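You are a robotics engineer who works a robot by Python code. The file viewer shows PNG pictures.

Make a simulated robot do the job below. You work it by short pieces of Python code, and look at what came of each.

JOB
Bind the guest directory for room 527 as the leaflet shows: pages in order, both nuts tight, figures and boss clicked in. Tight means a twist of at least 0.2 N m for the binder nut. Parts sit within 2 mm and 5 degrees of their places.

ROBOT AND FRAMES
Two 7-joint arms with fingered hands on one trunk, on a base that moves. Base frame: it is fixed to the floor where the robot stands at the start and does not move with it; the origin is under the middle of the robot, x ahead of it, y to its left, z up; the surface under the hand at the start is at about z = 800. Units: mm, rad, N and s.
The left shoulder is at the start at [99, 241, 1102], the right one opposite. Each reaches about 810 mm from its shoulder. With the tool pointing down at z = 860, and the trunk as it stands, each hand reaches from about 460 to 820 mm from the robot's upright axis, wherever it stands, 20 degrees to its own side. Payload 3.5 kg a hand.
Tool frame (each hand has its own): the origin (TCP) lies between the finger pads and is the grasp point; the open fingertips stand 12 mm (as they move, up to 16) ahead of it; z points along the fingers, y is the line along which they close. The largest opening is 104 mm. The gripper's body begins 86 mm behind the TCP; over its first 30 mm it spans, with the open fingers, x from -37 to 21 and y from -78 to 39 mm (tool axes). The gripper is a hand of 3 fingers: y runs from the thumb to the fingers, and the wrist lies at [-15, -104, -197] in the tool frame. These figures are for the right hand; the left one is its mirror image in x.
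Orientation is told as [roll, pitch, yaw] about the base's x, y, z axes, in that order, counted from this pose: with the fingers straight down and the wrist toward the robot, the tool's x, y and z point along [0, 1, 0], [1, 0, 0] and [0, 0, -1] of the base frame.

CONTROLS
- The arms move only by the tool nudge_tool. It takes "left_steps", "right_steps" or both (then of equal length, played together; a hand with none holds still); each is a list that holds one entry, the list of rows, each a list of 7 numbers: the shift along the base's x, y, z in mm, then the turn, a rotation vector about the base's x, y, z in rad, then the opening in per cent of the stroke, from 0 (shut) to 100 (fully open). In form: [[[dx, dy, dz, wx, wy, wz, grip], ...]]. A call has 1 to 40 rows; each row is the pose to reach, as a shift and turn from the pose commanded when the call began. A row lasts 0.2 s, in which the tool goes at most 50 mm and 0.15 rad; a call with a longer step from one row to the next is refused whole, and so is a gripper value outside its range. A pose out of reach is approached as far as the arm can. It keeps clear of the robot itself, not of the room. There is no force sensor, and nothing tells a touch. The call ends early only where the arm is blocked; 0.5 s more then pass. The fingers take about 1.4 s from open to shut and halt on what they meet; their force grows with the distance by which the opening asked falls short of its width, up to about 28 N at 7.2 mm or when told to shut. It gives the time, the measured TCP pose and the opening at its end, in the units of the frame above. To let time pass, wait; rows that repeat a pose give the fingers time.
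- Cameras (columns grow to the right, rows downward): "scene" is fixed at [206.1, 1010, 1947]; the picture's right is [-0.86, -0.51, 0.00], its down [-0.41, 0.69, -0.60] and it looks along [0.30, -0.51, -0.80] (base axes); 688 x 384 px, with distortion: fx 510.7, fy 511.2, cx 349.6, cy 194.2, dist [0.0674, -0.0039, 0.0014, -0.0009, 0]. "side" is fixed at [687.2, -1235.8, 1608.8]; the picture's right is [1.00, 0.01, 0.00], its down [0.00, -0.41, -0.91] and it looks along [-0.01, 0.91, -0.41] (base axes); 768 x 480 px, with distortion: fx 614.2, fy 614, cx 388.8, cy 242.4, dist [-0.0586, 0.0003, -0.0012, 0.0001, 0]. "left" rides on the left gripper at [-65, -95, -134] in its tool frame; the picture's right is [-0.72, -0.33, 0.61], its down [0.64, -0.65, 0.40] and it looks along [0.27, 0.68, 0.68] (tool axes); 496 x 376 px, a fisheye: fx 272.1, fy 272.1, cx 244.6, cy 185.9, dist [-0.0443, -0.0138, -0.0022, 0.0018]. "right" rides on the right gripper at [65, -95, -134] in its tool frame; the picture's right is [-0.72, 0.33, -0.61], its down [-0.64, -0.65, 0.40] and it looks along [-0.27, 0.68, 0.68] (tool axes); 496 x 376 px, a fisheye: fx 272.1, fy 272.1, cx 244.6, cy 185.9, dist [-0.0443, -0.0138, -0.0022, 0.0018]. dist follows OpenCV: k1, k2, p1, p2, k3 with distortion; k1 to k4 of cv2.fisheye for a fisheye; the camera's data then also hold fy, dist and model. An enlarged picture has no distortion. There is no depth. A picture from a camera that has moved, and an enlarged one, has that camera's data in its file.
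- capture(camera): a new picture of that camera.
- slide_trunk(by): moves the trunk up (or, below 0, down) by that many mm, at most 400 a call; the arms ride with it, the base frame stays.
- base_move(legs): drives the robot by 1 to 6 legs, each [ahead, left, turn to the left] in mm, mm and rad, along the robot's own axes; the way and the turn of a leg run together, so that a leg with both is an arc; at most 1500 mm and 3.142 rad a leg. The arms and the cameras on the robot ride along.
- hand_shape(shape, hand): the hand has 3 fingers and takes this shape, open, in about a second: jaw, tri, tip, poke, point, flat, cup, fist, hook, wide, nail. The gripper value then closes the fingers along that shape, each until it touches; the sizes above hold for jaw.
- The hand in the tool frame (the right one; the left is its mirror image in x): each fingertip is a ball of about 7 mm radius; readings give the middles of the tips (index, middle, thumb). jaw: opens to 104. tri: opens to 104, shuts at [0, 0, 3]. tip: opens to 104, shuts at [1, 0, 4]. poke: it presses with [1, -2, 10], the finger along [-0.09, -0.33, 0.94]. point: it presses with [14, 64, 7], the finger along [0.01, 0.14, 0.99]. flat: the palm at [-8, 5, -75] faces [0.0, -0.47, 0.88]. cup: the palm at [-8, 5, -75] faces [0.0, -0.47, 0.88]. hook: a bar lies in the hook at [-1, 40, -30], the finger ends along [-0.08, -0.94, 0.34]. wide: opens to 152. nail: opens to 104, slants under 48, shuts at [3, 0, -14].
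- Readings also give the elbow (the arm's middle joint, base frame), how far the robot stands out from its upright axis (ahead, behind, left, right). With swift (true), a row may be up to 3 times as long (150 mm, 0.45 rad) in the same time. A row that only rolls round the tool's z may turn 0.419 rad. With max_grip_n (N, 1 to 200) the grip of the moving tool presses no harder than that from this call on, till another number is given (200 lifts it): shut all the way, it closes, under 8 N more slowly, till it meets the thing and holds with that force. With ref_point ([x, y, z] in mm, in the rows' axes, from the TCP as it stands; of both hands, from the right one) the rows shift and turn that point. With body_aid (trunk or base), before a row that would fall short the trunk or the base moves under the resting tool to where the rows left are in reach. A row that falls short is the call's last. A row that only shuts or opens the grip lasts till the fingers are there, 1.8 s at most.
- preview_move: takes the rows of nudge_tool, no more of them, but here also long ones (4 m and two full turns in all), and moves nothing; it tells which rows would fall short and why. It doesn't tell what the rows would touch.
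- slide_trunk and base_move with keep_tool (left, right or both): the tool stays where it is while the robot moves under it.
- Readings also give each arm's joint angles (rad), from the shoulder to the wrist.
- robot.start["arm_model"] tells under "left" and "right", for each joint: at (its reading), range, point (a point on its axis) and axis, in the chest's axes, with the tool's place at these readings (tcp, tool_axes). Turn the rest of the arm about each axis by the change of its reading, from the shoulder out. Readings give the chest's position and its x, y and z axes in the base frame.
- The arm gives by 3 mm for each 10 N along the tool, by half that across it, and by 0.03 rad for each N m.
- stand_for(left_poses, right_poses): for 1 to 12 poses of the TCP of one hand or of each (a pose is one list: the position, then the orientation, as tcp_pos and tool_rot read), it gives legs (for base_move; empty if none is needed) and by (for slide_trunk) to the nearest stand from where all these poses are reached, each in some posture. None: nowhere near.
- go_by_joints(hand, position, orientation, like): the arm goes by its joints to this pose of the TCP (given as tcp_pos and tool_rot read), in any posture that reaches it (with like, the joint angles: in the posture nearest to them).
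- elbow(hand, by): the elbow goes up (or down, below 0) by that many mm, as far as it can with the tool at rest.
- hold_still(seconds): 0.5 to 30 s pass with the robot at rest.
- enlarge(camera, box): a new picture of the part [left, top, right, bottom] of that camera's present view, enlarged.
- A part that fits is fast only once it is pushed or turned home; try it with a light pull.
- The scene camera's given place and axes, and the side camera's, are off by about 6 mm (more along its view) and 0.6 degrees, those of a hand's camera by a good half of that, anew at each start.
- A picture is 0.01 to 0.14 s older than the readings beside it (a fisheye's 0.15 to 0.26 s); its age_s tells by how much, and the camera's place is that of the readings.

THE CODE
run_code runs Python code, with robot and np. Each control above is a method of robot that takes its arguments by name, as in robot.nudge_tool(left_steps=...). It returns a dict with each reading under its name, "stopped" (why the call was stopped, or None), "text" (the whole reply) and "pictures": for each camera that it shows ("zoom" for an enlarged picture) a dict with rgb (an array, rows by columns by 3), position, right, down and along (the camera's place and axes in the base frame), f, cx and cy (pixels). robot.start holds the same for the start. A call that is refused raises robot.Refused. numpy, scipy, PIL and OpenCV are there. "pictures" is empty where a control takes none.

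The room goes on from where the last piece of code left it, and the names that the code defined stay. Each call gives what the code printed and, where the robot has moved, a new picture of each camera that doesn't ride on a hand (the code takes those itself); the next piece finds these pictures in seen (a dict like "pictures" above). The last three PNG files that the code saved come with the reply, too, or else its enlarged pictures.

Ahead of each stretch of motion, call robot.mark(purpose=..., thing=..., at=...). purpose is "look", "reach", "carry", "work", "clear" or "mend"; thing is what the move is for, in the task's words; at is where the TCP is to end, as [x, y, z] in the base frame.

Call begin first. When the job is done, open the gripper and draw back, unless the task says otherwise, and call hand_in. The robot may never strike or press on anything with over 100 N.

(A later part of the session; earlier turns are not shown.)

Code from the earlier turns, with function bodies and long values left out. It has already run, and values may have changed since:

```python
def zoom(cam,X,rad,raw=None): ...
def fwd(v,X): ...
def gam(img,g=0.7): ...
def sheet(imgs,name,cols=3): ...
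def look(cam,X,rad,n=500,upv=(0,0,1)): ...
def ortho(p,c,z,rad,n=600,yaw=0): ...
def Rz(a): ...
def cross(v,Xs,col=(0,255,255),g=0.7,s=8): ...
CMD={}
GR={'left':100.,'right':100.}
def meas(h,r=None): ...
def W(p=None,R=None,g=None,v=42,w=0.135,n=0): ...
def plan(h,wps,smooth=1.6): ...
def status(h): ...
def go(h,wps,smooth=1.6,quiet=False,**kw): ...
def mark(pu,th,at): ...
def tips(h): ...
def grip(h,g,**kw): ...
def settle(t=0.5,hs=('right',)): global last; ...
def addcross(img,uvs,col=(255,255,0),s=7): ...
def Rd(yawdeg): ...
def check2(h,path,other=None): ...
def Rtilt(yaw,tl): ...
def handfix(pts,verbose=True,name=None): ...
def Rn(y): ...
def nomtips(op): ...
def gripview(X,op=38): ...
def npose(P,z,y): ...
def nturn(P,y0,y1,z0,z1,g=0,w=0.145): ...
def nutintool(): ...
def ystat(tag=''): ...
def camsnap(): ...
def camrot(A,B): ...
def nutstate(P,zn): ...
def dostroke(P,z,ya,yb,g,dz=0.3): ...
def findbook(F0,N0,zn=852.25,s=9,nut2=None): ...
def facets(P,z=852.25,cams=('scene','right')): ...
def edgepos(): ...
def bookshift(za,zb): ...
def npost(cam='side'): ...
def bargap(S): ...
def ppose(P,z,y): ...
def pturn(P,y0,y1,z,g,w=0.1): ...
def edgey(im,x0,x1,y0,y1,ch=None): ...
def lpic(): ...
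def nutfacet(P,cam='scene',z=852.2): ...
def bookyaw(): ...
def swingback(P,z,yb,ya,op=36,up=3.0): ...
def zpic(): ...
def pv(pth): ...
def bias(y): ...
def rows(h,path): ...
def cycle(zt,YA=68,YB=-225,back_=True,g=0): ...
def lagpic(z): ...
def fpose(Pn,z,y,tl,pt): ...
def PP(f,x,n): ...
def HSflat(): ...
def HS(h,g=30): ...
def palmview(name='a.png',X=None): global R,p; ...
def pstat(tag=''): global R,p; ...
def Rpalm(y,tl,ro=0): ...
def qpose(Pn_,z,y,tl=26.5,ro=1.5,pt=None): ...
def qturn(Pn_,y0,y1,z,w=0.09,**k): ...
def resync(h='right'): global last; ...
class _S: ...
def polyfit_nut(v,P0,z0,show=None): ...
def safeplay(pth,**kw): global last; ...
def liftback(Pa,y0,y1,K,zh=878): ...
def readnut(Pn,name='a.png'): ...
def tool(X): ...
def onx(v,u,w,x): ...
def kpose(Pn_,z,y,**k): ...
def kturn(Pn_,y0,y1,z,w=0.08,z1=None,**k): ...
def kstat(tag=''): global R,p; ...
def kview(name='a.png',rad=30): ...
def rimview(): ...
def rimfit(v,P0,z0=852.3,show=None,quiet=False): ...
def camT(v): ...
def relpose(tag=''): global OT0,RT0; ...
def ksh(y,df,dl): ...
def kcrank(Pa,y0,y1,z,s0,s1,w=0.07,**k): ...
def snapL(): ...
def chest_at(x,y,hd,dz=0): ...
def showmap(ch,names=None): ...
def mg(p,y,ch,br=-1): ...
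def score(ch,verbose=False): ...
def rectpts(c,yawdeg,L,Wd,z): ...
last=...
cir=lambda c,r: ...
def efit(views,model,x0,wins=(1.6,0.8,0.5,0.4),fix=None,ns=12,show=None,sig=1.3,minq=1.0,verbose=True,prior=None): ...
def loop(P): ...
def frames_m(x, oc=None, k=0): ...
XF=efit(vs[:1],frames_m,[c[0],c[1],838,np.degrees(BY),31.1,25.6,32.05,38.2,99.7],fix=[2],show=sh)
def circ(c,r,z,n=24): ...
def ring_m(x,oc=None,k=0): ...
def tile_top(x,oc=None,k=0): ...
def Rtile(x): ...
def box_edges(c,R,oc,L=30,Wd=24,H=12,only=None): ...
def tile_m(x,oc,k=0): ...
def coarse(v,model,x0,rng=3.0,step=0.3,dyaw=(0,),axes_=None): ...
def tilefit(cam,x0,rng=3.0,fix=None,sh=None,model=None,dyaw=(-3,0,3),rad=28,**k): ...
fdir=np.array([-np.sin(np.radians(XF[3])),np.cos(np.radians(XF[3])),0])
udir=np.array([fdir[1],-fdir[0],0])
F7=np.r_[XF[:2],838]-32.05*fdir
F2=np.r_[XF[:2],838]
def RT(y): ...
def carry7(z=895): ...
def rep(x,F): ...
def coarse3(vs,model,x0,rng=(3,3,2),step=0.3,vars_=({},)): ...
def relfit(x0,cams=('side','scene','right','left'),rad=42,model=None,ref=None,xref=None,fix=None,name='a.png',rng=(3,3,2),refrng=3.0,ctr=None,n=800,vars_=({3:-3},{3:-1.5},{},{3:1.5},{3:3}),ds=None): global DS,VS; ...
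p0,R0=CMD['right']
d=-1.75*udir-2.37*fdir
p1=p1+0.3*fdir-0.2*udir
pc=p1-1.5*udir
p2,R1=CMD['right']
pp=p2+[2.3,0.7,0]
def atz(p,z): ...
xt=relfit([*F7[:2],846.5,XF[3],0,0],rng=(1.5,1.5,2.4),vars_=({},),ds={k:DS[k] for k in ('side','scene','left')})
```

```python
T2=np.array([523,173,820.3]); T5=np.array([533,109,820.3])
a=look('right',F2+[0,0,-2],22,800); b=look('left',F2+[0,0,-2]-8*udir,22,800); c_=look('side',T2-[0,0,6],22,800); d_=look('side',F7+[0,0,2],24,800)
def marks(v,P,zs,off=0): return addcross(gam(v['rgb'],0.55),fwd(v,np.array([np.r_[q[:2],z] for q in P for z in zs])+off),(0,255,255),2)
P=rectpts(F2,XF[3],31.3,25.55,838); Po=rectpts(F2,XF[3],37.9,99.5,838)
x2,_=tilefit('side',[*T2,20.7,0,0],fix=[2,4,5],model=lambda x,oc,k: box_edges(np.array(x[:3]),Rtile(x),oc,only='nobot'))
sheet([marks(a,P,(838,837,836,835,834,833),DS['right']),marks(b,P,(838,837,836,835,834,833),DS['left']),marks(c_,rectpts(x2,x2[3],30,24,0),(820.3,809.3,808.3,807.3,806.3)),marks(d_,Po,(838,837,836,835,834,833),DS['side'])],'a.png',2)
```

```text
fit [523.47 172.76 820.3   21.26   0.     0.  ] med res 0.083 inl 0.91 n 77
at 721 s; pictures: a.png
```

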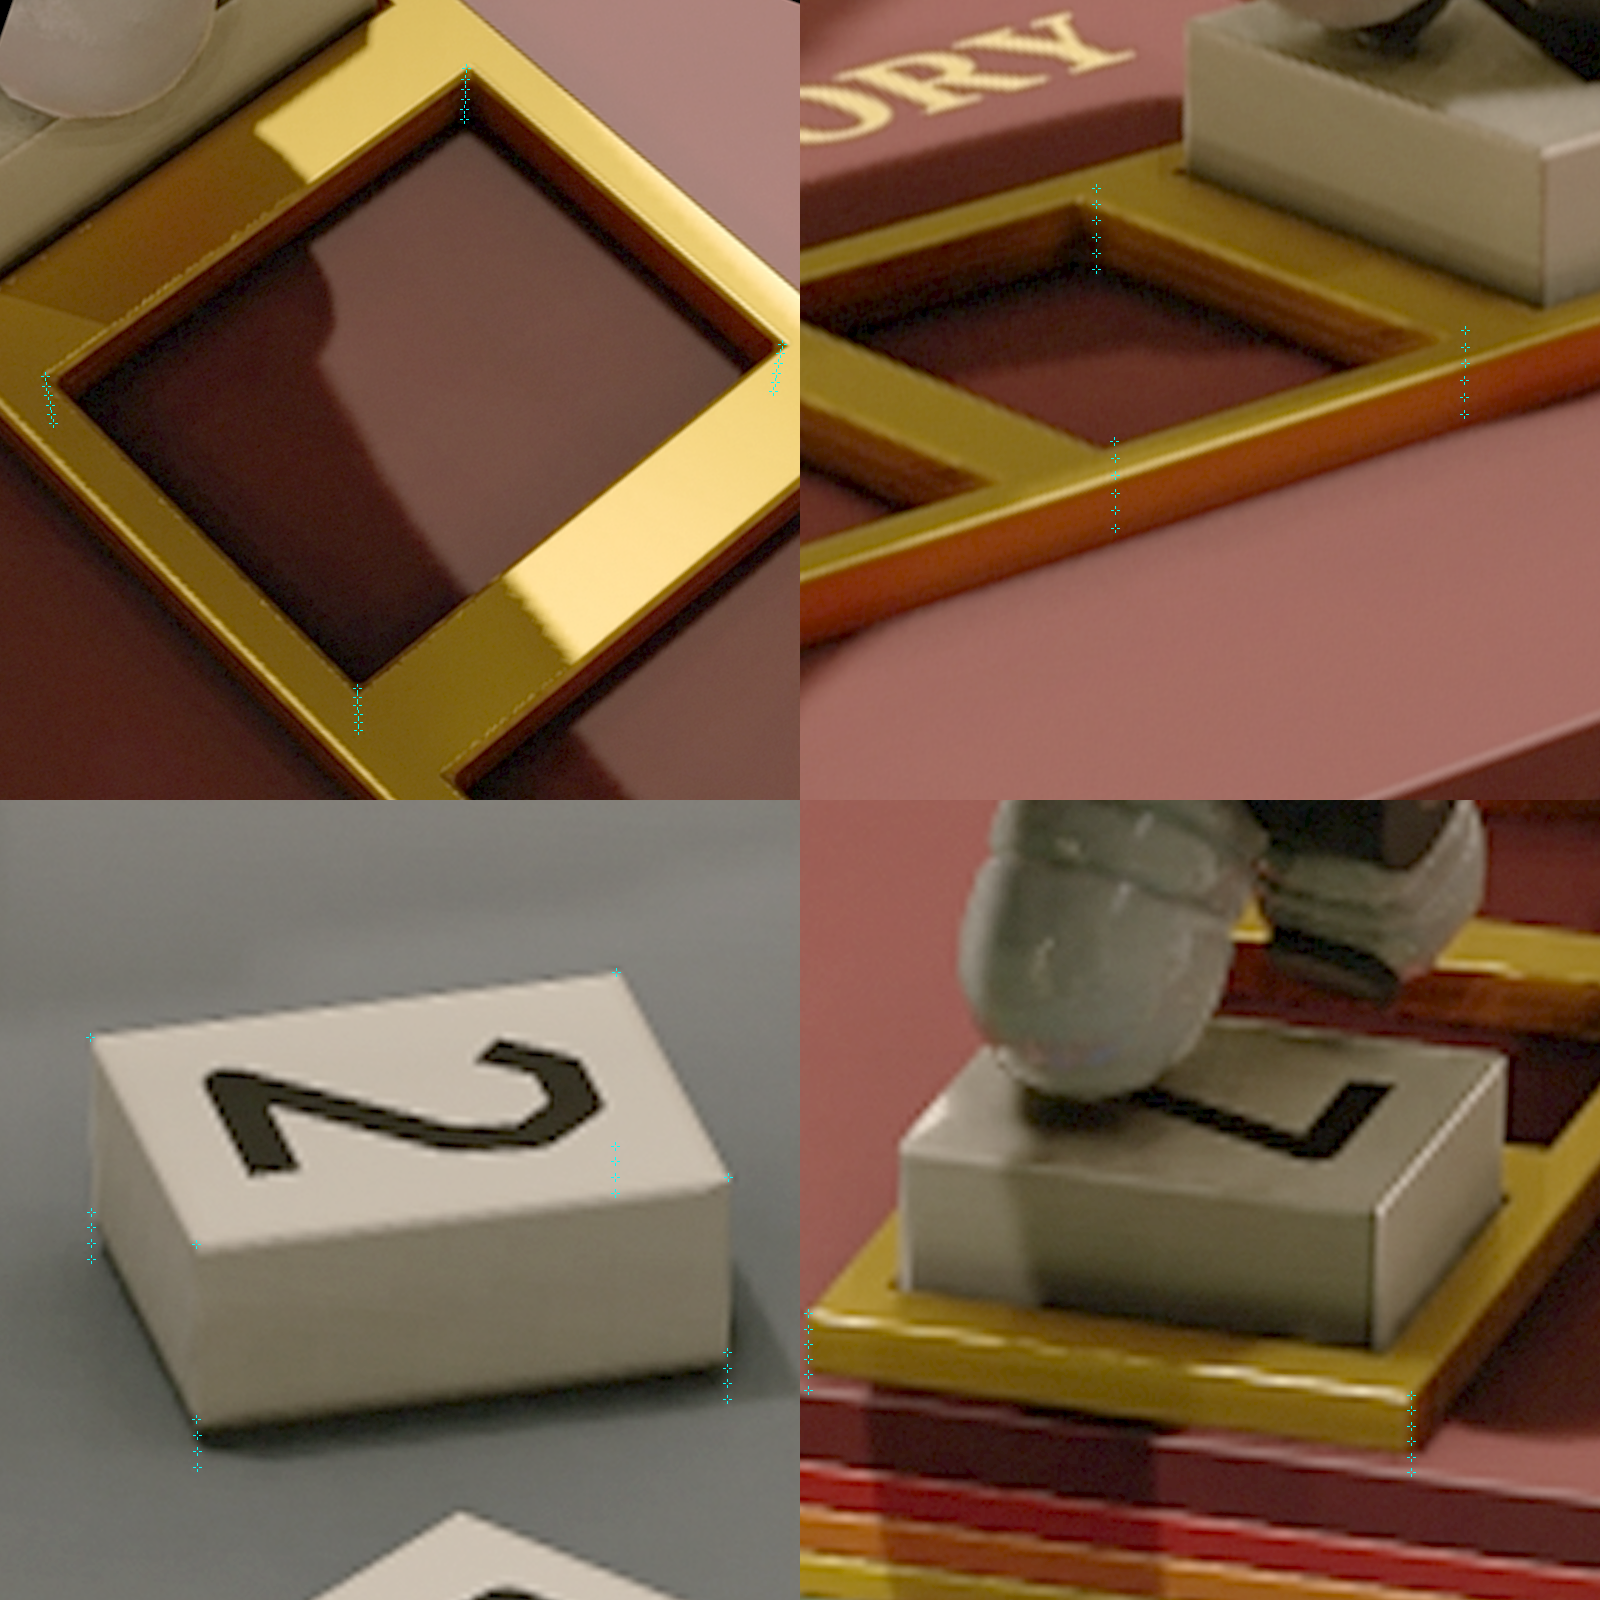

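```python
ok=safeplay([(atz(pp,z),R1,0) for z in (858,864,868)])
pg=p1+0.2*fdir
ok=safeplay([(atz(pp,868),R1,32)]); print(last['right_fingertips'],last['right_grip_width'])
if last['right_fingertips'][0][1]>20:
    ok=safeplay([(atz(pg,z),R1,32) for z in (862,855,849.8)]); ok=safeplay([(atz(pg,849.8),R1,0)],max_grip_n=3); settle(0.5)
    xt0=relfit([*F7[:2],846.6,XF[3],0,0],rng=(1.2,1.2,1.5),vars_=({},),name='b.png'); rep(xt0,F7); V0=VS; D0=DS
```

```text
[[0.6, 23.6, 3.2], [-9.5, -4.5, -46.6], [0.1, -24.2, 3.5]] 32.5
right t=725.8 tcp [563.1 499.1 850.1] err [1.43 0.74 0.3 ] rot err mrad [ 1.53 -4.54 -2.47] w 19.3 
   q [ 1.92  0.11 -1.92  1.47  2.01 -1.88 -2.71] elbow [594.1, 344.8, 1128.6] tips [[-0.5, 16.5, 4.1], [-8.6, -2.6, -52.2], [-0.9, -18.5, 2.9]] stopped None
   side offset [ 0.27 -0.2  -0.49]
   scene offset [-0.11 -0.19  0.05]
   right offset [-1.56 -1.85  0.99]
   left offset [-1.94 -1.35 -0.04]
  fit [563.18 500.31 847.13 -14.33   0.    -0.46] med res 0.101 inl 0.72 n 282
rel frame: du -0.10 dl -0.07 bottom above frame top -2.87  dyaw -0.19  lean u -0.4 l -0.1
at 726 s; pictures: scene, side, b.png
```

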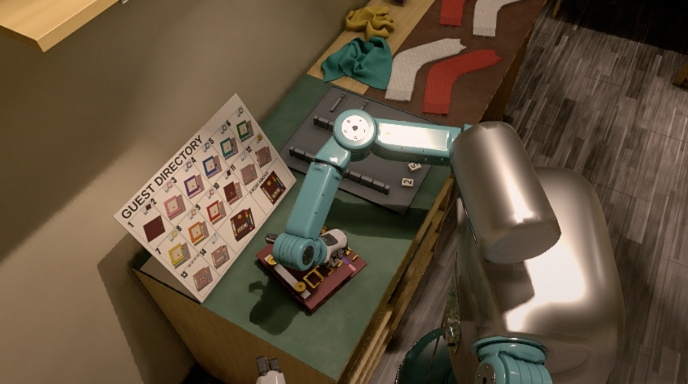

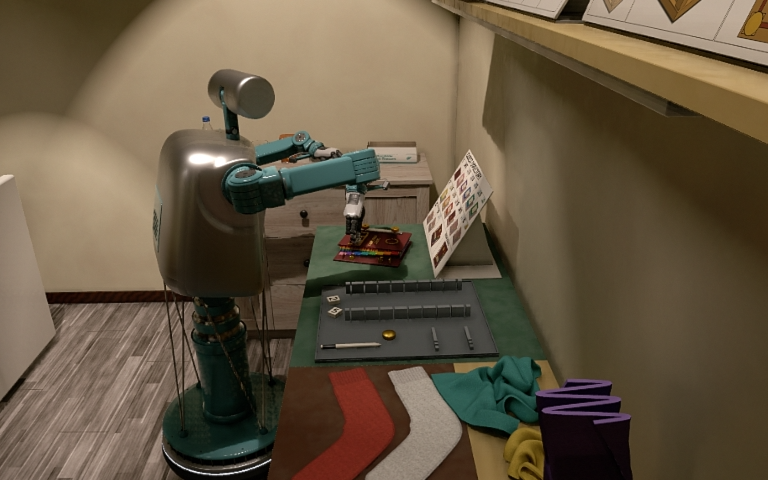

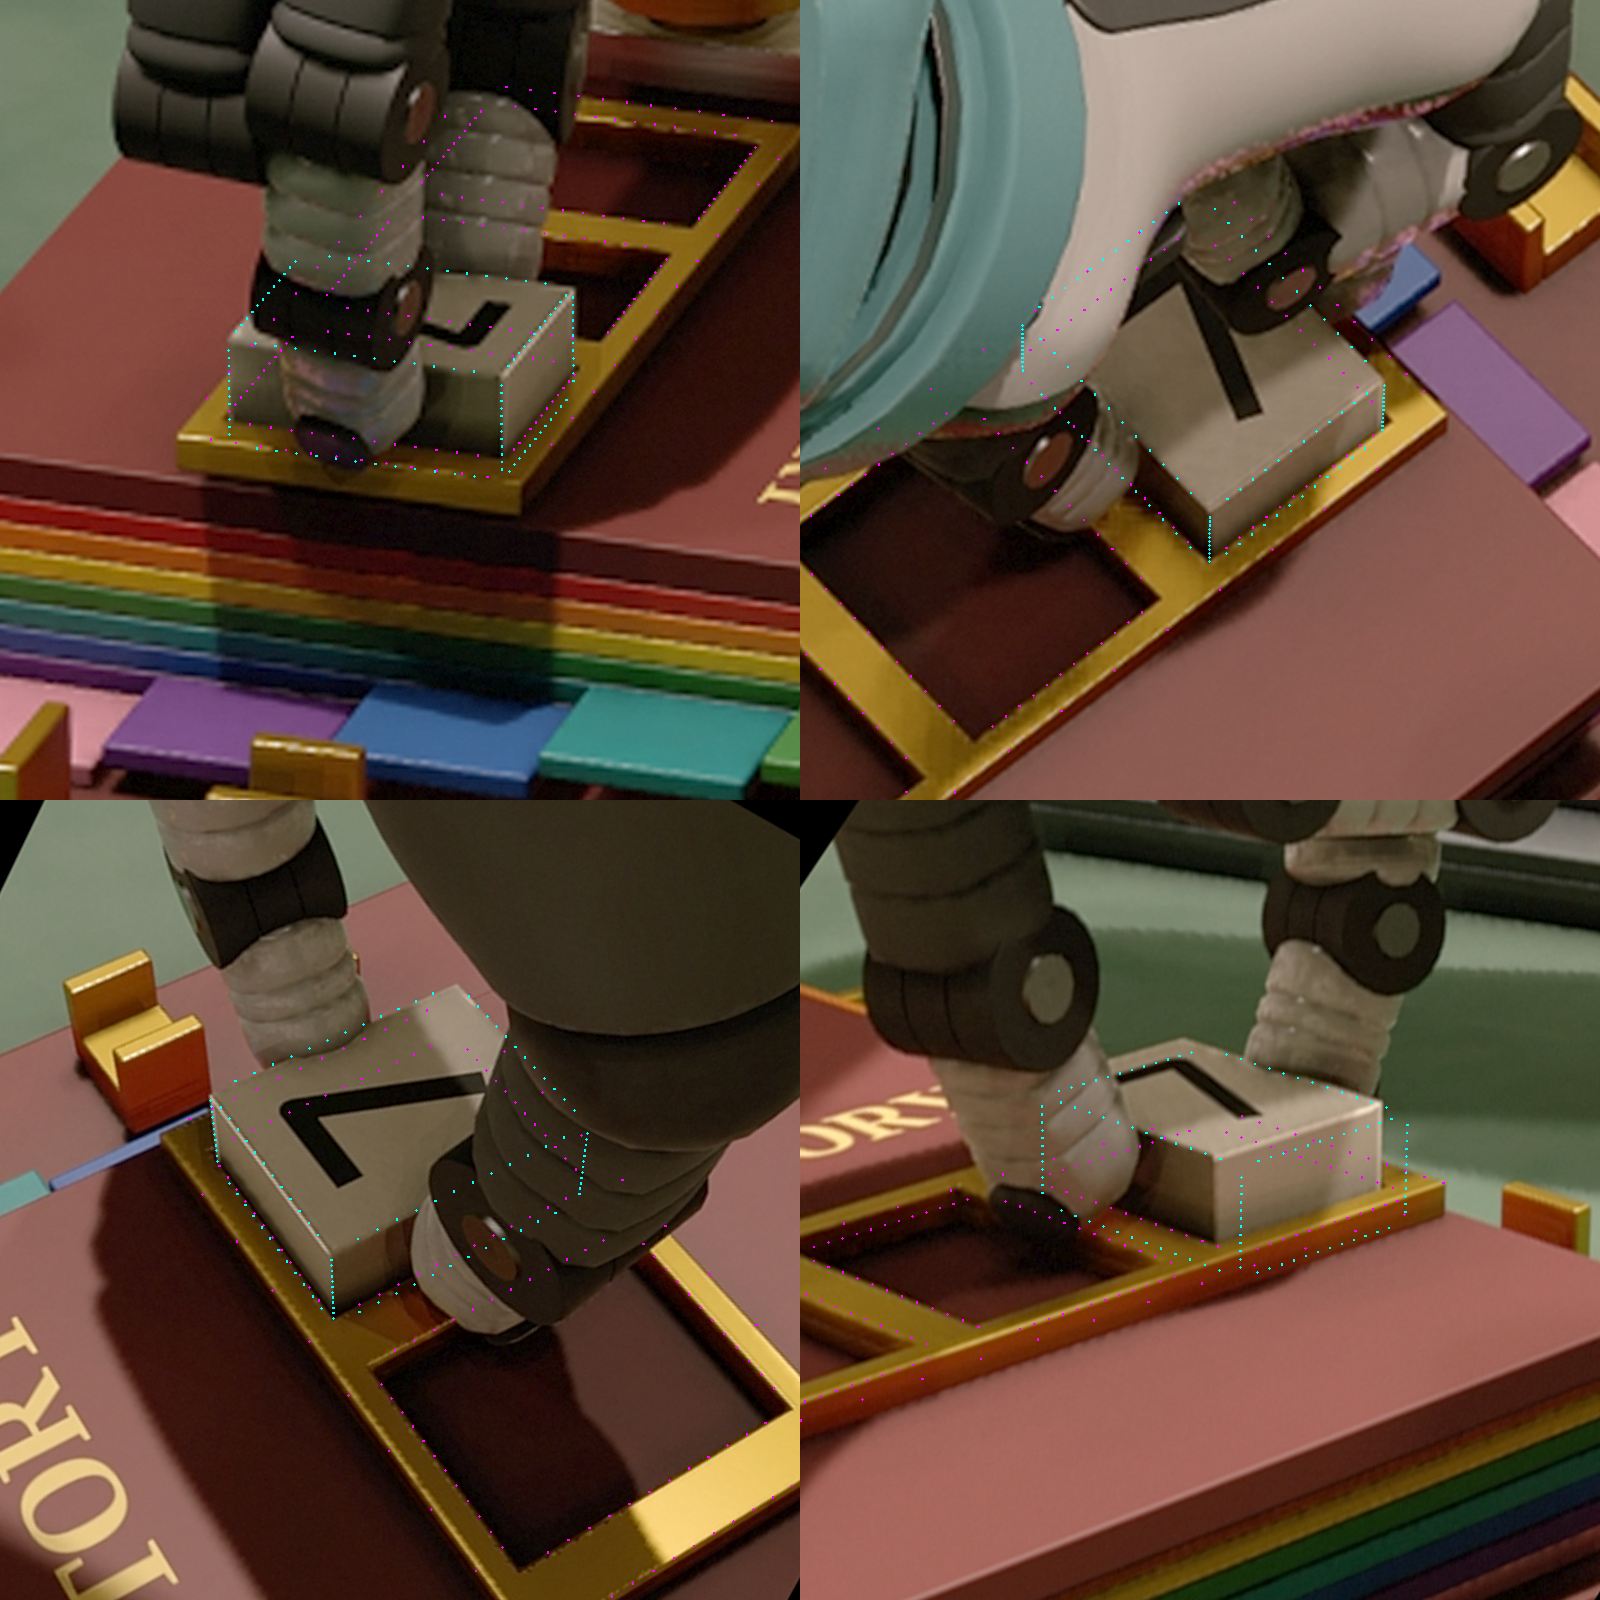

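```python
cc=F7+[0,0,-2]
A=[look(cm,cc,40,700) for cm in ('side','left')]
ok=safeplay([(atz(pg,z),R1,0) for z in (851.5,853)]); settle(0.5)
B=[look(cm,cc,40,700) for cm in ('side','left')]
sheet([gam(v['rgb'],0.6) for v in (A[0],B[0],A[1],B[1])],'a.png',2)
```

```text
right t=726.9 tcp [563.  499.4 850.6] err [ 1.33  1.04 -2.4 ] rot err mrad [-0.86 -1.84 -2.55] w 18.6 
   q [ 1.92  0.11 -1.92  1.47  2.01 -1.88 -2.71] elbow [596.3, 347.6, 1125.7] tips [[-0.5, 16.5, 4.1], [-8.6, -2.6, -52.2], [-0.9, -18.5, 2.9]] stopped None
at 727 s; pictures: scene, side, a.png
```

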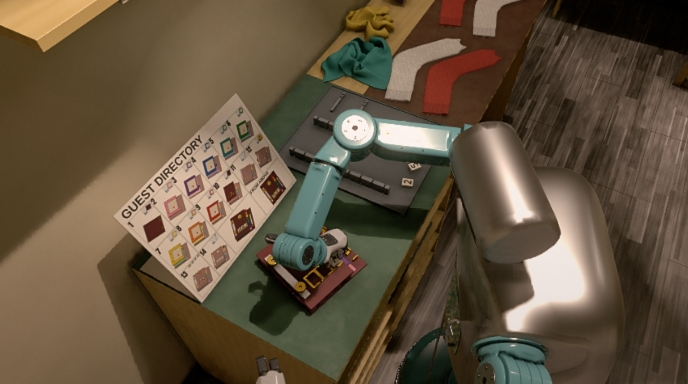

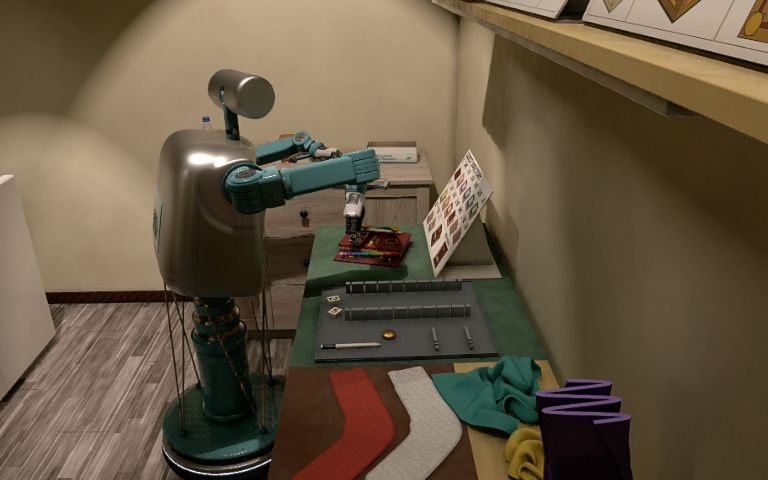

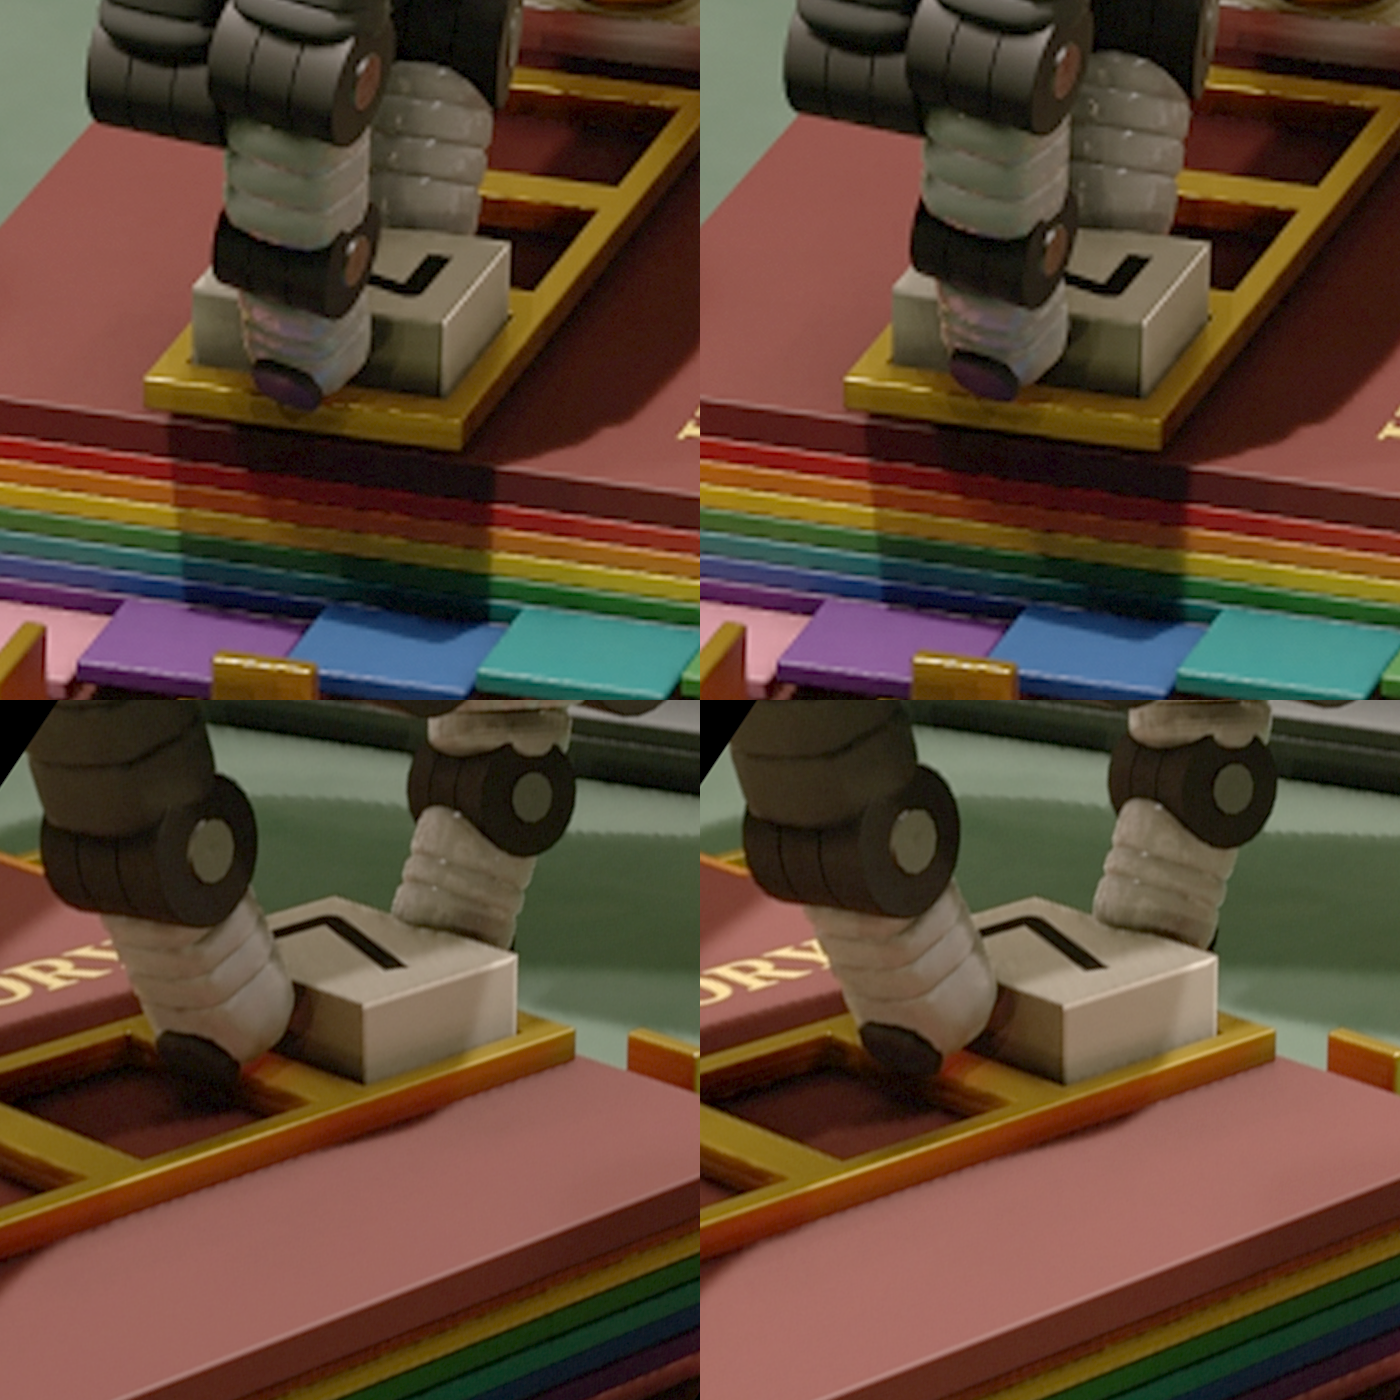

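```python
def tile_m(x,oc,k=0): return box_edges(np.array(x[:3]),Rtile(x),oc,H=11.3)
def tile_nb(x,oc,k=0): return box_edges(np.array(x[:3]),Rtile(x),oc,only='nobot')
def traytile(x0,cams=('scene','side'),sh=None):
    vs=[look(cm,np.array(x0[:3])-[0,0,4],28,600) for cm in cams]; x=coarse3(vs,tile_nb,x0,(3,3,1.5),0.3,({3:-2},{},{3:2}))
    return efit(vs,tile_nb,x,wins=(0.8,0.5,0.35),fix=[4,5],show=sh)
sh=[]; x5=traytile([*T5,57.8,0,0],sh=sh); x2=traytile([*T2,21,0,0],sh=sh); sheet(sh,'a.png',2)
c=(525,140); ims=[gam(ortho(zoom(cm,np.r_[c,812],80),c,812,65,780)['rgb']) for cm in ('scene','side')]; sheet(ims,'b.png',2)
```

```text
fit [533.56 109.86 820.11  57.93   0.     0.  ] med res 0.100 inl 0.83 n 149
  fit [523.61 173.09 819.94  20.48   0.     0.  ] med res 0.102 inl 0.68 n 149
at 727 s; pictures: a.png, b.png
```

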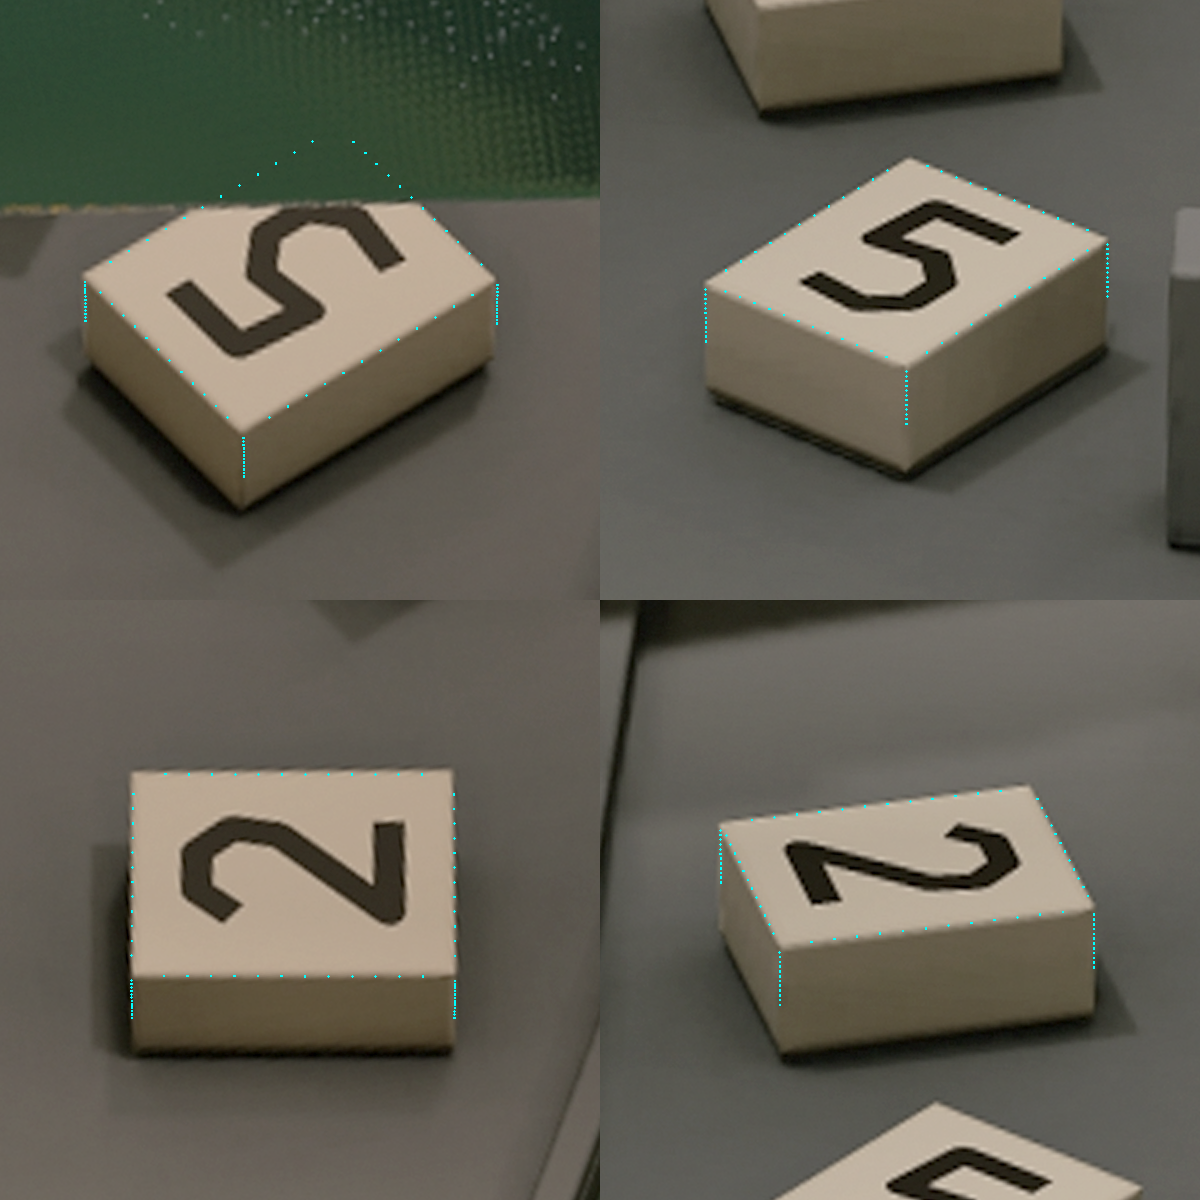

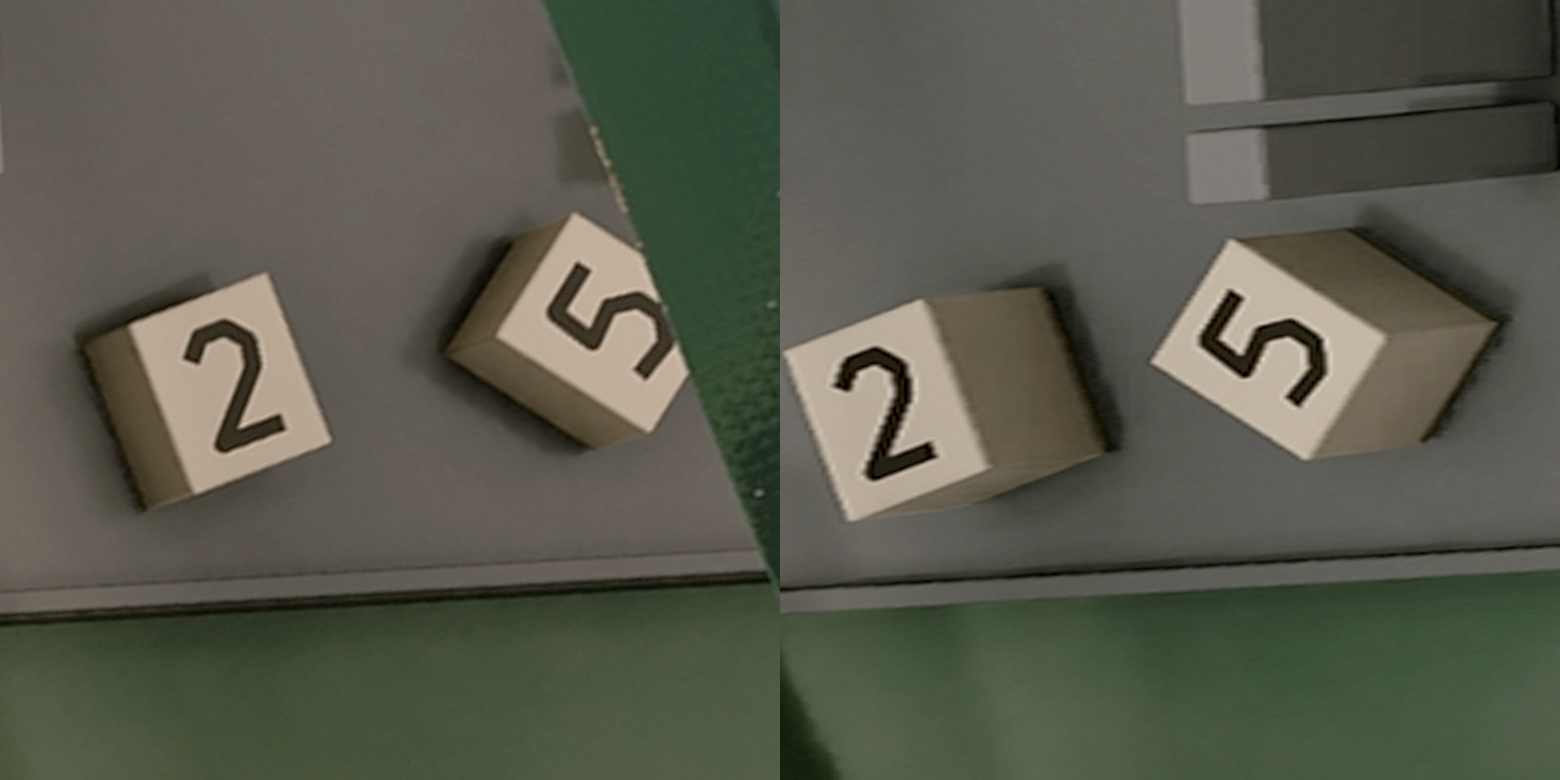

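```python
T5=np.array([533.6,109.9,820.2]); Y5=57.9; R5=RT(Y5+180); g5=T5-[1.5,-0.5,0]
c0=CMD['right'][0]; GR0=GR['right']; GR['right']=32
pth=plan('right',[W(c0+[0,0,22],v=12),W((575,440,895),RT(245),g=40),W((560,260,890),RT(235)),W(atz(g5,862),R5),W(atz(g5,838),v=14)]); GR['right']=GR0
print(len(pth),pv(pth)); check2('right',pth,[(*CMD['left'],14)])
```

```text
15 right hand would fall short: row 13, 14, 15 (row 13: joint 3, 6 at its end (1 is at the shoulder); short by 19.0 mm and 0.0 rad; another posture of the arm reaches the last pose; with body_aid the robot looks for a place from which the rows are in reach)
leaflet   188  193  194  189  188  189  191  193  197  207  223  242  249  245  243
zmin      845  855  867  878  882  881  880  879  875  868  861  853  842  831  826
other     146  150  171  212  254  291  330  369  406  441  476  509  524  524  524
ikerr       0    0    0    0    0    0    0    0    0    0    9   40   42   24   17
marg       11    9    9   10   11   13   13   11    8    3    0    0    0    0    0
q end [ 1.86  1.57 -1.92  2.38  1.54 -2.01 -2.86] elbow [ 472.  -37. 1091.]
at 727 s; pictures: scene, side
```

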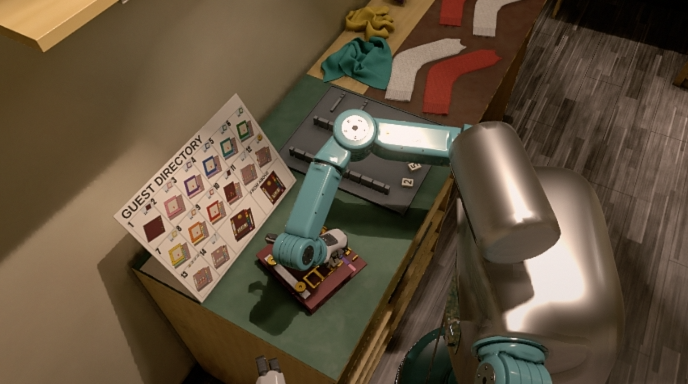

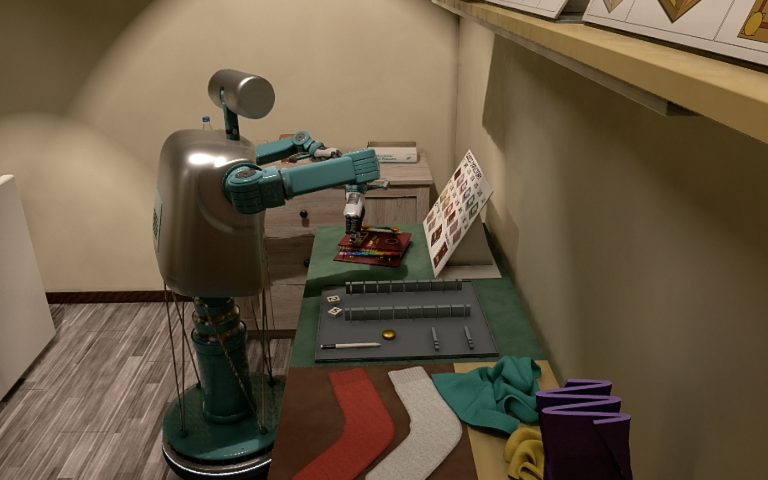

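```python
T2=np.array([523.6,173.1,820.1]); Y2=20.6; R2=Rtilt(Y2+180,3.5); e2=np.array([np.cos(np.radians(Y2)),np.sin(np.radians(Y2)),0]); g2=T2-[1.3,-0.5,0]+2.0*e2
c0=CMD['right'][0]; GR0=GR['right']; GR['right']=32
pth=plan('right',[W(c0+[0,0,22],v=12),W((570,440,893),RT(240),g=38),W((540,260,888),RT(210)),W(atz(g2,864),R2),W(atz(g2,838),v=14)]); GR['right']=GR0
print(len(pth),pv(pth)); check2('right',pth,[(*CMD['left'],14)])
print(robot.preview_move(right_steps=[rows('right',pth+[(atz(g2,822),R2,38)])])['text'][:200])
```

```text
14 every row is in reach
leaflet   188  193  194  189  186  188  192  197  208  227  233  232  227  225
zmin      845  855  866  875  880  880  879  878  875  866  855  842  830  826
other     146  150  167  202  242  285  329  376  422  465  502  518  517  516
ikerr       0    0    0    0    0    0    0    0    0    0    0    0    0    0
marg       11    9    9   10   13   17   20   20   19   16   14   14   17   18
q end [ 1.81  1.43 -1.85  2.19  1.94 -1.83 -2.28] elbow [ 505.  -14. 1092.]
every row is in reach
right fingertips at the last pose, as now bent (base frame): [[509.0, 168.0, 819.0], [527.0, 185.0, 873.0], [541.0, 181.0, 818.0]]
at 727 s; pictures: scene, side
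```

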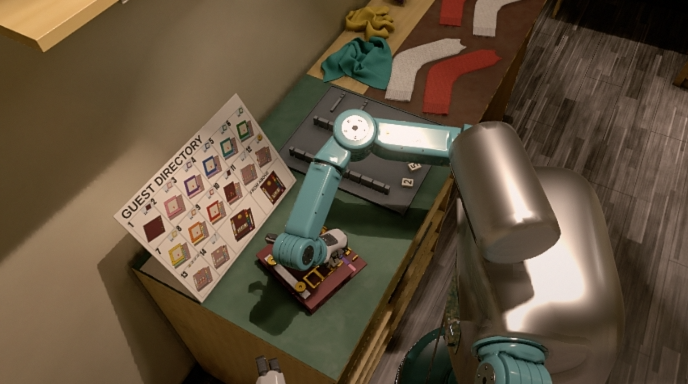

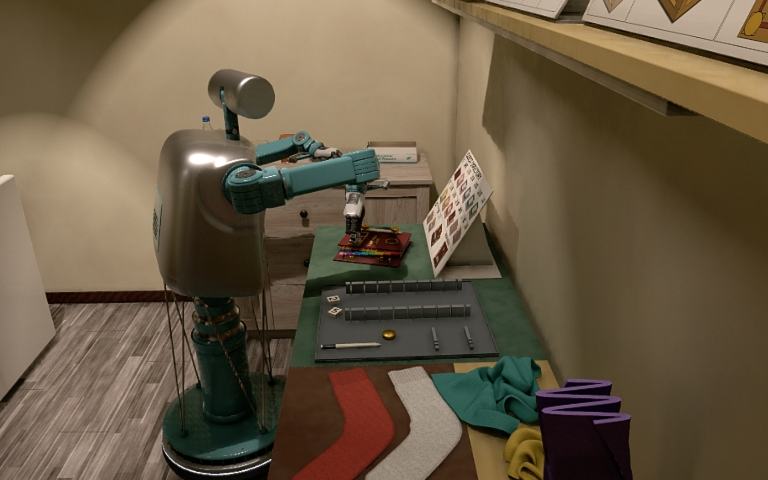

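```python
mark('clear','figure 7',c0+[0,0,22]); ok=safeplay([(c0-[0,0,1.5],CMD['right'][1],32)])
mark('reach','figure 2',atz(g2,822))
ok=safeplay(pth); settle(0.5)
def pickview(T,yaw,cams=('side','scene','right'),name='a.png'):
    Tp=tips('right')[[0,2]]-[0,0,1.5]
    sheet([cross(look(cm,T+[0,0,6],40,600),np.r_[Tp,rectpts(T,yaw,30,24,T[2])]) for cm in cams],name,3)
    x,_=tilefit('right',[*T,yaw,0,0],fix=[4,5],model=tile_nb,dyaw=(0,)); p,R=meas('right'); d=x[:3]-p; print('tile - tcp',d,'in level tool axes',d@Rd(np.degrees(np.arctan2(R[1,1],R[0,1])))); return x
pickview(T2,Y2)
xx=relfit([*F7[:2],847,XF[3],0,0],cams=('scene','left'),rng=(1.2,1.2,1.5),vars_=({},),name='b.png',model=tile_nb,refrng=2); rep(xx,F7)
```

```text
right t=731.4 tcp [525.5 174.6 838.2] err [1.33 0.3  0.2 ] rot err mrad [-4.99 -0.91  3.36] w 39.7 
   q [ 2.18  1.39 -2.26  2.18  1.96 -1.76 -2.31] elbow [509.4, -8.6, 1108.8] tips [[0.2, 26.8, 4.1], [-9.6, -4.6, -47.2], [-0.4, -26.8, 3.3]] stopped None
  fit [523.8  172.91 821.58  21.06   0.     0.  ] med res 0.061 inl 0.92 n 75
tile - tcp [ -1.7   -1.69 -16.62] in level tool axes [ 0.98  2.19 16.62]
   scene offset [-0.2   0.01 -0.07]
   left offset [-1.81 -1.2  -0.18]
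  fit [562.97 500.79 848.68 -13.92  -0.86  -0.46] med res 0.044 inl 0.96 n 108
rel frame: du -0.42 dl 0.33 bottom above frame top -1.32  dyaw 0.22  lean u -0.7 l 0.7
at 731 s; pictures: scene, side, a.png, b.png
```

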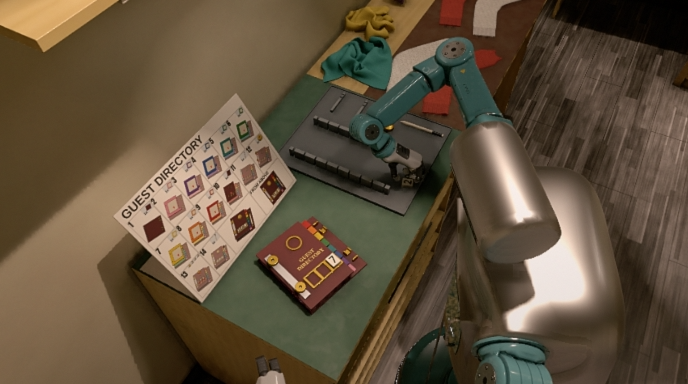

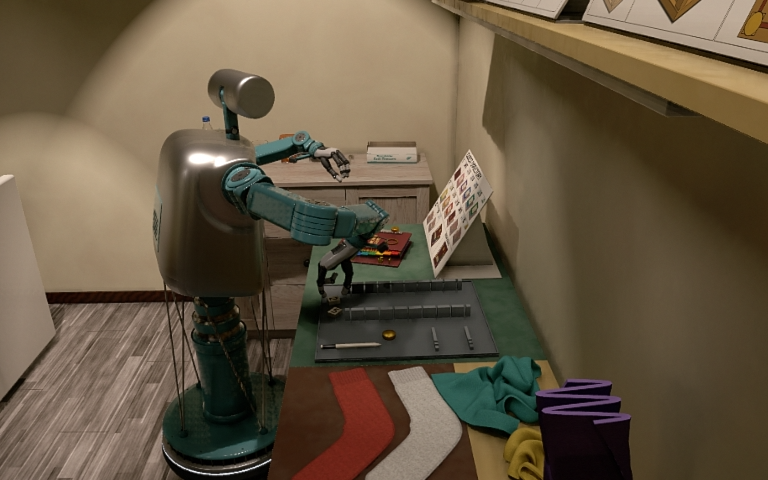

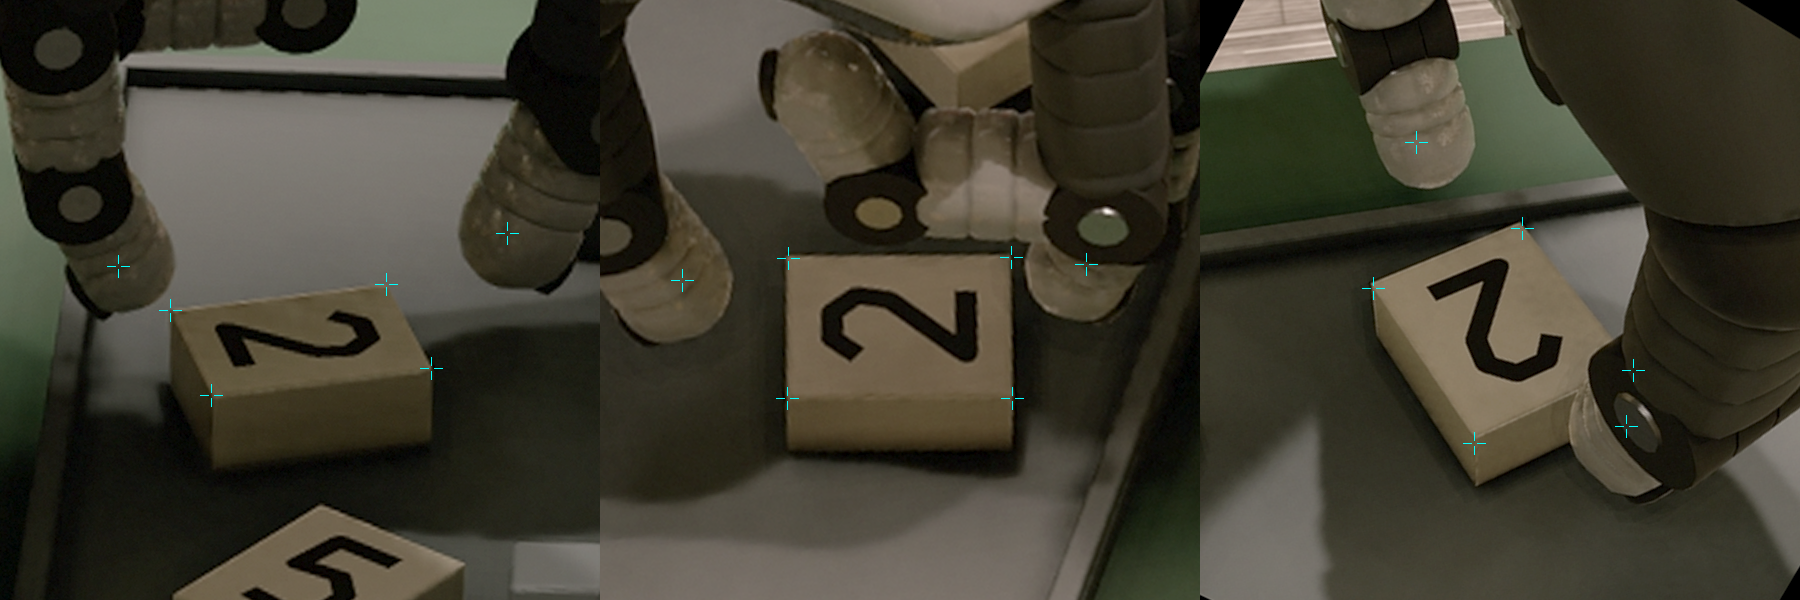

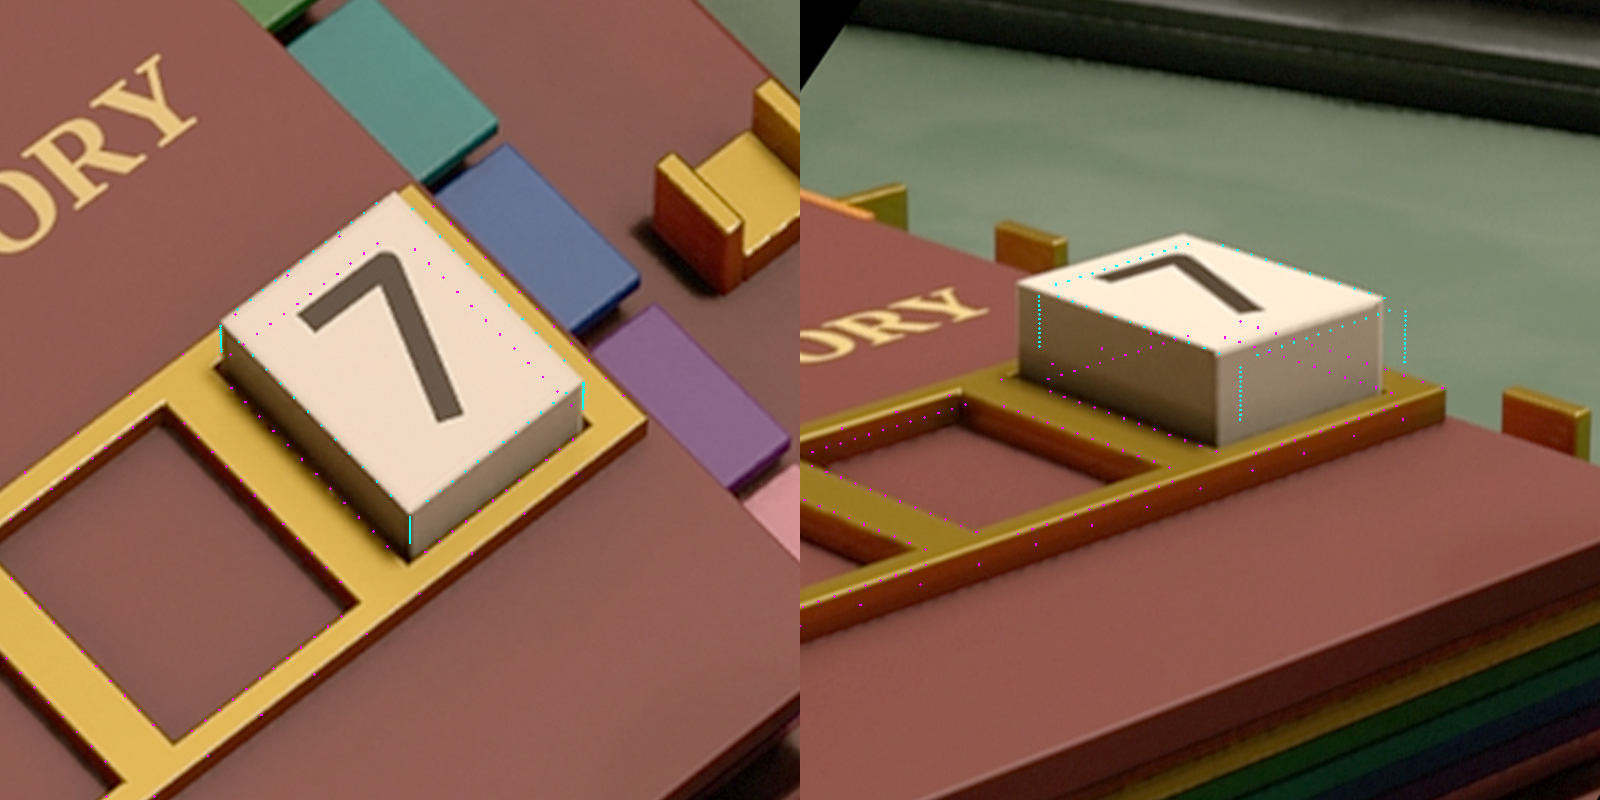

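```python
g2b=g2+0.8*np.array([e2[1],-e2[0],0])
go('right',[W(atz(g2b,822.3),v=7)],smooth=1.0,quiet=True); grip('right',0,max_grip_n=5,quiet=True); settle(0.5)
xr=pickview(T2+2*e2,Y2); p,R=meas('right'); tin=(xr[:3]-p)@R; print(tin)
yp=Y2+180+(XF[3]-xr[3]); Rp=Rtilt(yp,3.5); ph=atz(F2,860)-Rp@tin-[1.5,0.5,0]; c=CMD['right'][0]
pth=plan('right',[W(c+[0,0,14],v=9),W(c+[5,12,58],v=30),W((555,350,892),Rtilt(180,3.5)),W(ph+[0,-15,22],Rp),W(ph,Rp,v=16)])
print(len(pth),ph,yp,pv(pth)); check2('right',pth,[(*CMD['left'],14)])
```

```text
right t=734.4 tcp [525.1 175.3 822.7] err [0.65 1.75 0.4 ] rot err mrad [-3.35 -2.43  3.3 ] w 27.0 
   q [ 2.14  1.38 -2.27  2.17  1.93 -1.72 -2.33] elbow [515.6, -4.8, 1111.9] tips [[-0.1, 20.2, 4.1], [-7.9, -2.8, -56.1], [0.3, -19.5, 3.3]] stopped None
  fit [526.1  173.98 821.45  21.51   0.     0.  ] med res 0.051 inl 0.79 n 68
tile - tcp [ 1.   -1.32 -1.25] in level tool axes [ 1.59 -0.47  1.25]
[ 1.58 -0.54  1.22]
15 [569.59 532.59 861.25] 164.94783583599923 every row is in reach
leaflet   218  222  228  232  224  213  206  199  193  188  183  178  172  167  165
zmin      814  822  841  862  872  875  878  880  879  877  875  872  865  854  850
other     516  516  515  507  488  462  434  404  369  330  291  253  231  224  222
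ikerr       0    0    0    0    0    0    0    0    0    0    0    0    0    0    0
marg       26   22   17   14   18   26   33   39   44   48   52   54   55   55   54
q end [ 1.66  0.46 -1.53  1.45  2.16 -1.47 -1.5 ] elbow [ 617.  246. 1064.]
at 734 s; pictures: scene, side, a.png
```

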